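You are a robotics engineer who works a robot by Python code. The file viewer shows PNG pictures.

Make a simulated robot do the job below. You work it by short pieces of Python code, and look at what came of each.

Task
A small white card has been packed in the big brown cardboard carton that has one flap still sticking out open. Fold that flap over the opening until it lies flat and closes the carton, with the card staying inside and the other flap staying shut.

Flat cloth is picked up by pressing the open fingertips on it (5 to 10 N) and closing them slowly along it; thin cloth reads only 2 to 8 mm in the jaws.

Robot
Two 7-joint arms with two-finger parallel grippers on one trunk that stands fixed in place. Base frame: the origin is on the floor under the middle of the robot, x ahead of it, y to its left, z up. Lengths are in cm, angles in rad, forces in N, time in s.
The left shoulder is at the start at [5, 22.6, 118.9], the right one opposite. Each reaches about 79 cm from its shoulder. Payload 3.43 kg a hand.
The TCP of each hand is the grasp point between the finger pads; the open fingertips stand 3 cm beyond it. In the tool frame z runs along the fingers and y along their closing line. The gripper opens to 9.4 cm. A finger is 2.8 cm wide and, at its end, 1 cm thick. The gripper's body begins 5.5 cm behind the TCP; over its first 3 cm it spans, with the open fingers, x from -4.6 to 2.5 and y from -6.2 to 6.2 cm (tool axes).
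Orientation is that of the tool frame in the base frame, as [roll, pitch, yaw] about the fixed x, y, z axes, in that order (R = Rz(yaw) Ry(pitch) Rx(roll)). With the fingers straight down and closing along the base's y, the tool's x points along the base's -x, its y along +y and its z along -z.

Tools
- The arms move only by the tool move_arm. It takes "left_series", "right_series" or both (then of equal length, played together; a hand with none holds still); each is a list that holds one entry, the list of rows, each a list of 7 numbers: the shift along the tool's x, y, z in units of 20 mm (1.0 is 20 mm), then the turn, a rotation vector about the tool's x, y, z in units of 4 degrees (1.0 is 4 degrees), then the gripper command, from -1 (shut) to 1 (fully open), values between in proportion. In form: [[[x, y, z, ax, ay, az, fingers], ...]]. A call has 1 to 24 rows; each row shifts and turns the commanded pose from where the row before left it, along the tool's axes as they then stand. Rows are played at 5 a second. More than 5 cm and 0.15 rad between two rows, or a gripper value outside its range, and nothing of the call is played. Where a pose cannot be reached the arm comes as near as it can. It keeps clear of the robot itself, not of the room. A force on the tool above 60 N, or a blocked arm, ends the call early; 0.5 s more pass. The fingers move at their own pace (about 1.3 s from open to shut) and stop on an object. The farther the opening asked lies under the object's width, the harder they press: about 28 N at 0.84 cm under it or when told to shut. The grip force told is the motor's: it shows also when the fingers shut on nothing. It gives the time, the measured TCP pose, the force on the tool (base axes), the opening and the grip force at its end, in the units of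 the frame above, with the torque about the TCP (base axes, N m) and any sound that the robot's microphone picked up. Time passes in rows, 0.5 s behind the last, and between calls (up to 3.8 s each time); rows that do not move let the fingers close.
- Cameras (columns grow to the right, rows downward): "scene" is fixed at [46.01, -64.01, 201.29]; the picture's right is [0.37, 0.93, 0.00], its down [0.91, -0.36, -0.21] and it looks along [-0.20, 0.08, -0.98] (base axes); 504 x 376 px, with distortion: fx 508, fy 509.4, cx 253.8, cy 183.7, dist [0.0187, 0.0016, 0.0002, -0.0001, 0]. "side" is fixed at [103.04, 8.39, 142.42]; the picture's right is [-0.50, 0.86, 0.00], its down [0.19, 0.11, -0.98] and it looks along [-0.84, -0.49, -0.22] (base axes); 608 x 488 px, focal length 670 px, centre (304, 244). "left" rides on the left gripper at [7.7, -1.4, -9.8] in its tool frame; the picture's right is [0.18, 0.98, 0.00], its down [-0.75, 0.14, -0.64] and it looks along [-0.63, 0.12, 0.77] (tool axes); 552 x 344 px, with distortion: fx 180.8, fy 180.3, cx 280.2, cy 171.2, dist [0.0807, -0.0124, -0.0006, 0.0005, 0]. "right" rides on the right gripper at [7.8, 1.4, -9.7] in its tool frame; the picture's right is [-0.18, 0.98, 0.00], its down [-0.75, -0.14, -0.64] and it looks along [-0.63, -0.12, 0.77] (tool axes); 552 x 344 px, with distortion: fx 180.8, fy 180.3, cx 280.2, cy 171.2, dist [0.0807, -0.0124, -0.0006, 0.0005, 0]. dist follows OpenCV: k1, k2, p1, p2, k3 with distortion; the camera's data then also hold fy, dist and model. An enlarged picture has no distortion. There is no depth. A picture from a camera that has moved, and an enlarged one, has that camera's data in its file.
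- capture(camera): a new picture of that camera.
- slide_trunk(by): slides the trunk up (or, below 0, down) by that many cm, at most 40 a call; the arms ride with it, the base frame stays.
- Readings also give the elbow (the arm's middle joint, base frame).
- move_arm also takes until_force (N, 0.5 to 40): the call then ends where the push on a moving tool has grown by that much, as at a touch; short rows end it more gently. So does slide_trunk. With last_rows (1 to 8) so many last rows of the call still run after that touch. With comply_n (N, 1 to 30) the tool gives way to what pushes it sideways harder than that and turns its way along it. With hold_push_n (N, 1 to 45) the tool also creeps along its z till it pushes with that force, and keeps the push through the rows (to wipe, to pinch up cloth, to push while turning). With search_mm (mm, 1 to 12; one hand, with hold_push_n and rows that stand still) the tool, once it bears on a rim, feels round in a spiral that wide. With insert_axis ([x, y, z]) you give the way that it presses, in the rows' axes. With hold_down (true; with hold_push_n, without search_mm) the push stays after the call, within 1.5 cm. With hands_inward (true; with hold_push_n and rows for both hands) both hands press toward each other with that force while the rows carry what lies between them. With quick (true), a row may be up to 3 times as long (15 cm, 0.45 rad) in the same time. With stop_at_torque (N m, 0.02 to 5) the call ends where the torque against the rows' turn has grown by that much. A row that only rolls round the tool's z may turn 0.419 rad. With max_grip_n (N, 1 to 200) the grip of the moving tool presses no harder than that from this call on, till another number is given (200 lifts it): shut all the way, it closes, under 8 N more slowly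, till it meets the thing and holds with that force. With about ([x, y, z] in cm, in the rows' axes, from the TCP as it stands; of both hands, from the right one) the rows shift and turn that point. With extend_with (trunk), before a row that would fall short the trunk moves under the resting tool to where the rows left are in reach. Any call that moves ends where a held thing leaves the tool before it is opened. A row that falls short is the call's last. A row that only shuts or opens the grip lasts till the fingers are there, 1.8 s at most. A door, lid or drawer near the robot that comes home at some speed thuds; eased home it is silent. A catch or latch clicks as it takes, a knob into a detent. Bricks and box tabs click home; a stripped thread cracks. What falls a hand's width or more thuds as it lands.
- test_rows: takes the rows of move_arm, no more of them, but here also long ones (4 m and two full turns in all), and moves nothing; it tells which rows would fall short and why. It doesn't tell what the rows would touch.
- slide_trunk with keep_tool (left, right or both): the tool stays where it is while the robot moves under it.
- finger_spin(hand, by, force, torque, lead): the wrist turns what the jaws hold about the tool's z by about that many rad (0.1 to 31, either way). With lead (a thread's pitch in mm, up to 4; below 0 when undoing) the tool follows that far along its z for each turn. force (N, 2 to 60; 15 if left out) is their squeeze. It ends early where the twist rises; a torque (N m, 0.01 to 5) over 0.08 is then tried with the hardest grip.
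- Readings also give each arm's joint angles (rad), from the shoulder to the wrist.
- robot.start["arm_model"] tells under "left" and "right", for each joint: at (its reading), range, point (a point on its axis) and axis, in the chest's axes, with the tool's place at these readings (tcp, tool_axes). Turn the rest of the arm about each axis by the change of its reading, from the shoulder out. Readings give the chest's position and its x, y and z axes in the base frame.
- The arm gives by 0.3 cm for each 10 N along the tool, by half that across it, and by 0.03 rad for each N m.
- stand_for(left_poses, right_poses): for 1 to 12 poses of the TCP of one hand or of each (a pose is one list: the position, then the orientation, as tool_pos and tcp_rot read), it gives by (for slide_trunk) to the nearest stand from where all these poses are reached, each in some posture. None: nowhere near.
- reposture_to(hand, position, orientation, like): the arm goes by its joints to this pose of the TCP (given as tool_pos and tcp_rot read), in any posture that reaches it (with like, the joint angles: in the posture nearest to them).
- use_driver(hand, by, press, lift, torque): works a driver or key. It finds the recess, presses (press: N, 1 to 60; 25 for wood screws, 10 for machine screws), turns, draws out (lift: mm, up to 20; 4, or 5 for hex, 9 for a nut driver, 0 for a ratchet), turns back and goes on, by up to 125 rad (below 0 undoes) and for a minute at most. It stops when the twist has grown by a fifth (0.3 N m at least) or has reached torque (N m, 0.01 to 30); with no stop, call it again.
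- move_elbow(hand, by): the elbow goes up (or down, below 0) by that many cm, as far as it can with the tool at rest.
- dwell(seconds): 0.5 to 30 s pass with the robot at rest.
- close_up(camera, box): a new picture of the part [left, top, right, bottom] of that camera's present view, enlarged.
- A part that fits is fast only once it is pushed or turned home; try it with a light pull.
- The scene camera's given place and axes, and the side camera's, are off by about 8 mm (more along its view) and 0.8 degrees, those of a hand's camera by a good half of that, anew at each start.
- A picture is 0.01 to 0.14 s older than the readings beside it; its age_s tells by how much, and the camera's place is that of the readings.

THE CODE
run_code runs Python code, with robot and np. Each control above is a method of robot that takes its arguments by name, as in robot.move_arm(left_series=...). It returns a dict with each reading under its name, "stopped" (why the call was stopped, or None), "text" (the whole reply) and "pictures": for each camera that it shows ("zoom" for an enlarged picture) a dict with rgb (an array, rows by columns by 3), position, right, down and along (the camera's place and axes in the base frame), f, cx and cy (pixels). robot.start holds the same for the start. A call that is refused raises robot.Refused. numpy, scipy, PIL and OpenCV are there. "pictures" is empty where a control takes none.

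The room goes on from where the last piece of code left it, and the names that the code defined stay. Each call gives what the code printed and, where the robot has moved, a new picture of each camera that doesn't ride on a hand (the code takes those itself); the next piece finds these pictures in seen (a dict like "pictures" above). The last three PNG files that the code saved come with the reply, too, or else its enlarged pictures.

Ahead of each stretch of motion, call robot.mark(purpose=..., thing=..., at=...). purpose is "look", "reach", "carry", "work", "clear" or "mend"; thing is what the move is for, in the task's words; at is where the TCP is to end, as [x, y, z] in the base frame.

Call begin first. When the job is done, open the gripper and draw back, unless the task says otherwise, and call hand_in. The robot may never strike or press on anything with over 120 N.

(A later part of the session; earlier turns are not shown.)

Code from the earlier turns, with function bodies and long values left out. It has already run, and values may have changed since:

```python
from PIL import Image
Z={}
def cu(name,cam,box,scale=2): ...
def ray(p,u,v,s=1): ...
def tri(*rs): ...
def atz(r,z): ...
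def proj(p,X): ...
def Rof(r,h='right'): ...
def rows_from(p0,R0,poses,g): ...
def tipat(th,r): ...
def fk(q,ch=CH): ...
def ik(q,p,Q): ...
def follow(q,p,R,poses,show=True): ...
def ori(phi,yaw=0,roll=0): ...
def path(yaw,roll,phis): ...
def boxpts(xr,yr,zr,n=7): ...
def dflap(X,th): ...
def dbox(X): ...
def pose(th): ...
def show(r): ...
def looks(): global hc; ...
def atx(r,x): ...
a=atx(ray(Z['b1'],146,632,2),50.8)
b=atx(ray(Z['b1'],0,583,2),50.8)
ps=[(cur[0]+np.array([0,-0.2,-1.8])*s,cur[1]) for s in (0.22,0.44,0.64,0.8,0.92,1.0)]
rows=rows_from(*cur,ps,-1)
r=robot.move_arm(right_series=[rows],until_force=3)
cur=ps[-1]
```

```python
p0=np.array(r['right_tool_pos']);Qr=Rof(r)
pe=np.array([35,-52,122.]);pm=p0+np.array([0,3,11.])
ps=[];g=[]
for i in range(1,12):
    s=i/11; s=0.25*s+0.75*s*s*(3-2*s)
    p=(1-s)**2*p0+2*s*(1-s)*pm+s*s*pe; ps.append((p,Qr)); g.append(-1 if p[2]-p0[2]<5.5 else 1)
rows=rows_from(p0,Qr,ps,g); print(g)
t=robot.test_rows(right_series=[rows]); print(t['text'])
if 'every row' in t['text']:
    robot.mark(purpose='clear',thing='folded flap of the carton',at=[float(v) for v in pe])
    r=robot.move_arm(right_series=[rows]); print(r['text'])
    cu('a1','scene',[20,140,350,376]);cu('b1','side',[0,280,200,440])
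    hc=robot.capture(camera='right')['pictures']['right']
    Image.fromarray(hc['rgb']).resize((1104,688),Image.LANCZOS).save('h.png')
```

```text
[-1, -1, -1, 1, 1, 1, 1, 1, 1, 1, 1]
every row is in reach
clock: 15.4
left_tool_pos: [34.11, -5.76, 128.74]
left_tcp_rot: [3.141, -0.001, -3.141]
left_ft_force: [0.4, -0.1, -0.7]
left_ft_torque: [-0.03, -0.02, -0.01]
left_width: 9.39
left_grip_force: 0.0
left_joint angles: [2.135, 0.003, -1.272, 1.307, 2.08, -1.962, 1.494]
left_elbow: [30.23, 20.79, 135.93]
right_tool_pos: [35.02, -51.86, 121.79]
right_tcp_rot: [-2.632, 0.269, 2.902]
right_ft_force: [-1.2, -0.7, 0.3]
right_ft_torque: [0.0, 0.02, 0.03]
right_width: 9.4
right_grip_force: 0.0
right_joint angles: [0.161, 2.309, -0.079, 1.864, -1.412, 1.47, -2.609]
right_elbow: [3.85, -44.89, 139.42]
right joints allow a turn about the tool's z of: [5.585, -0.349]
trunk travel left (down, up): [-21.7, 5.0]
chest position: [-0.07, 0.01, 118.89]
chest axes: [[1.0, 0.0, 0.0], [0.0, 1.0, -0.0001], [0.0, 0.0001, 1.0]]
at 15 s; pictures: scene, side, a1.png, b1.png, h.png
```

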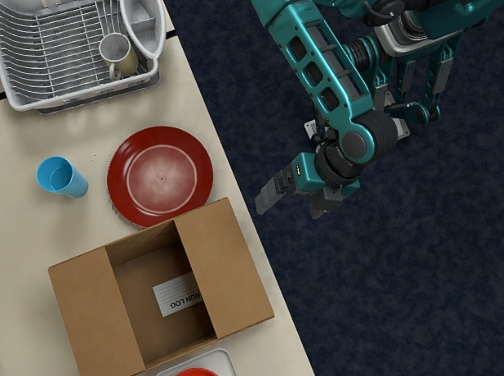

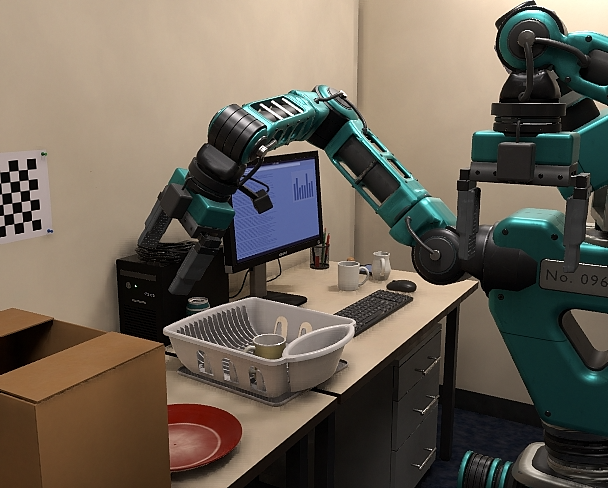

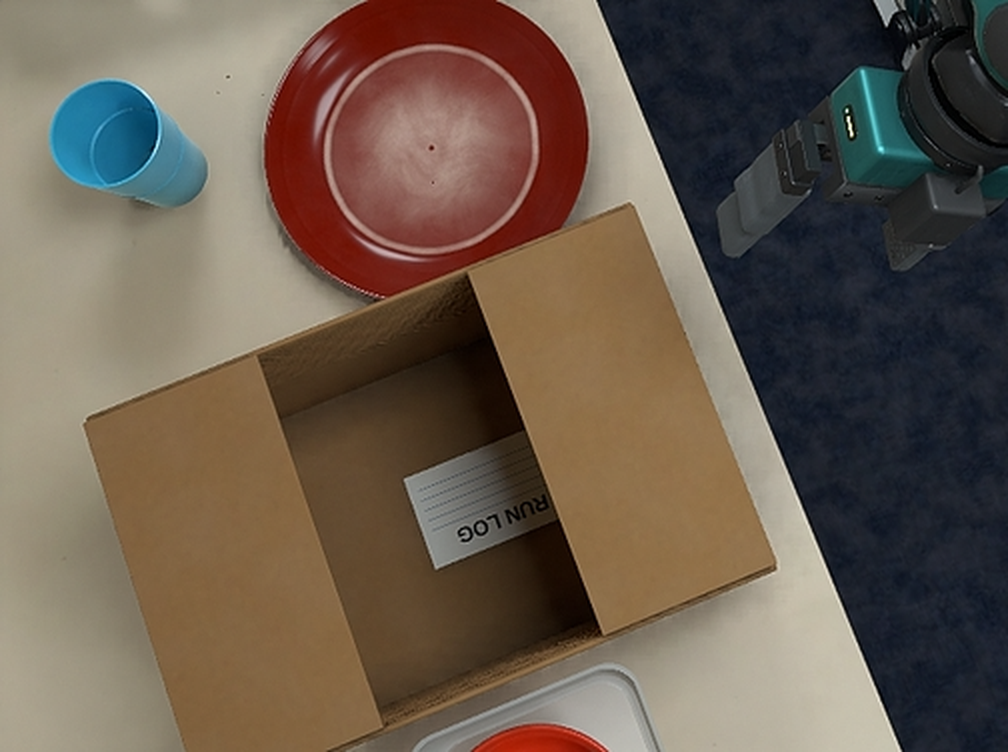

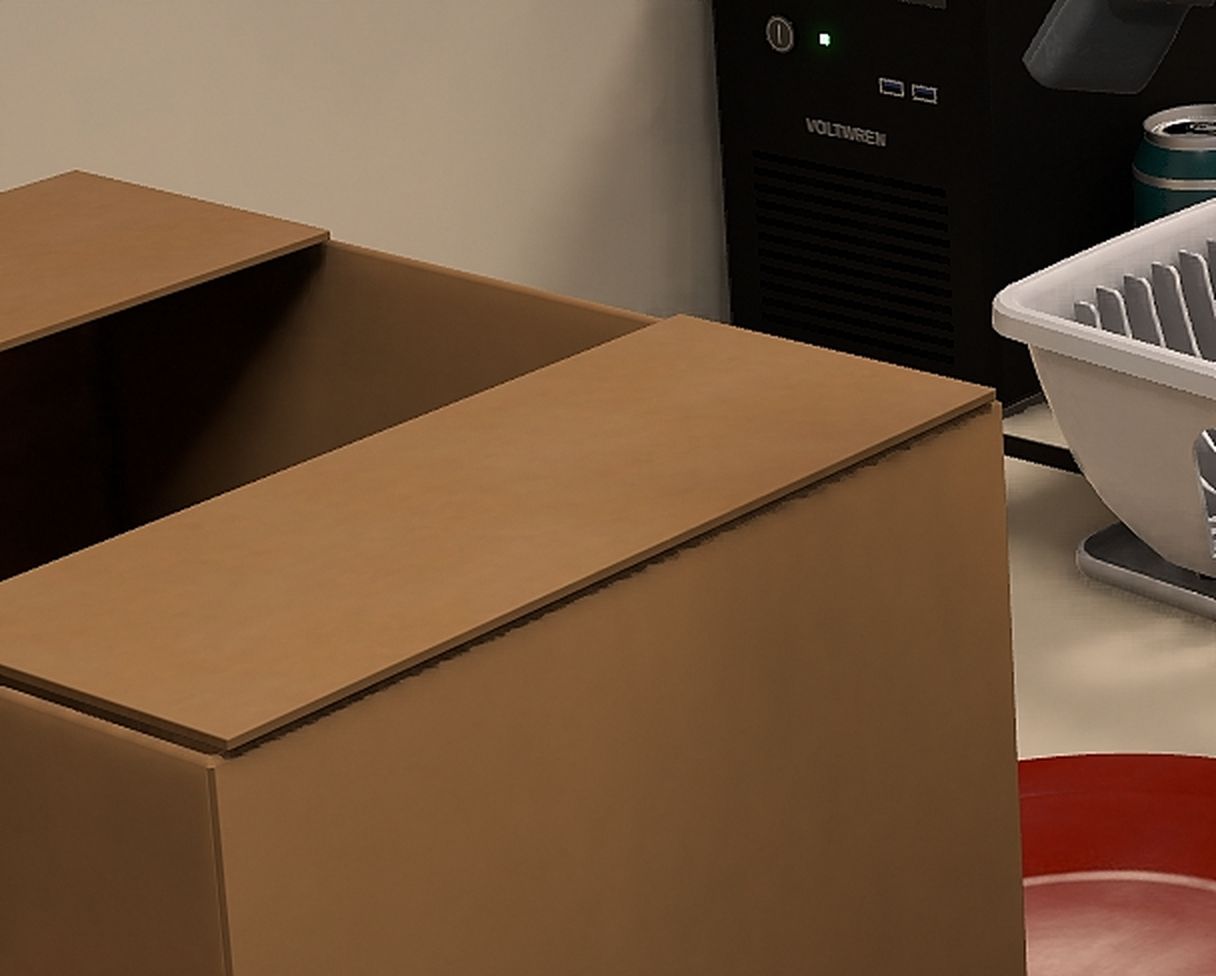

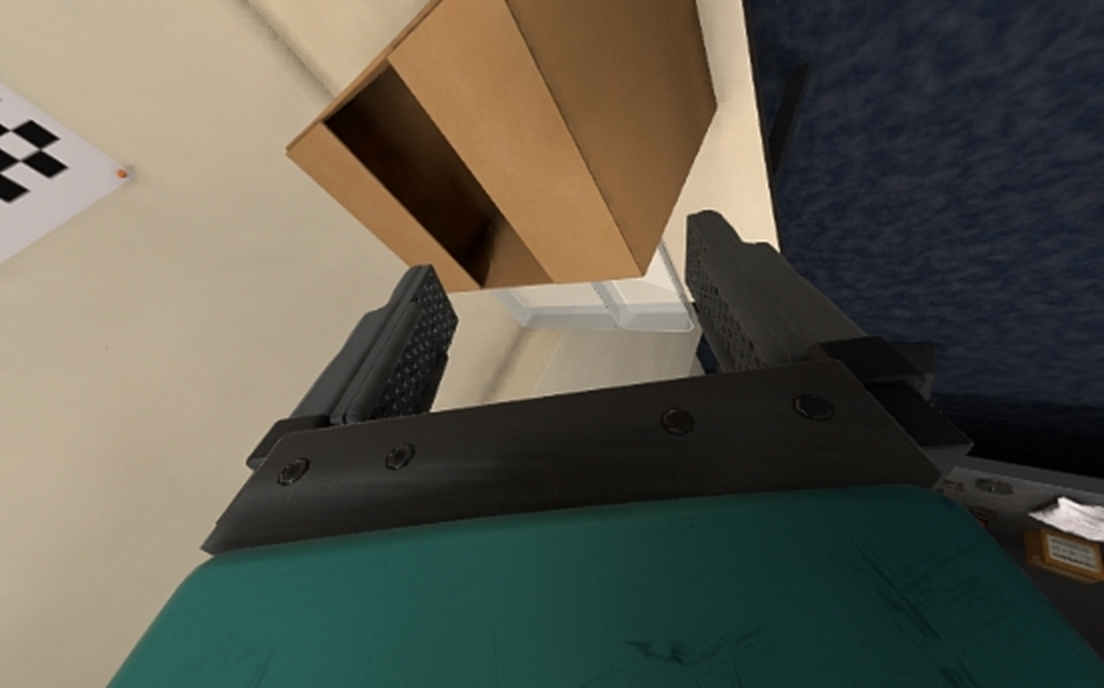

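```python
for n,u,v,x in (('flap far',(227,738),(0,661),50.8),('rim far',(213,757),(0,686),50.8),('flap near',(995,389),(681,314),26.8),('other flap',(329,232),(76,170),27.0)):
    a=atx(ray(Z['b1'],*u,2),x);b=atx(ray(Z['b1'],*v,2),x)
    print(n,a,b,round(np.degrees(np.arctan2(b[2]-a[2],a[1]-b[1])),1))
```

```text
flap far [ 50.8  -61.99 103.32] [ 50.8  -69.53 103.34] 0.1
rim far [ 50.8  -62.51 102.75] [ 50.8  -69.63 102.71] -0.3
flap near [ 26.8  -61.82 103.22] [ 26.8  -73.23 103.21] -0.1
other flap [ 27.   -87.27 103.23] [ 27.   -98.65 103.26] 0.2
at 15 s; pictures: none, as the robot has not moved
```

Request:
hand_in()

```text
Handed in.
```

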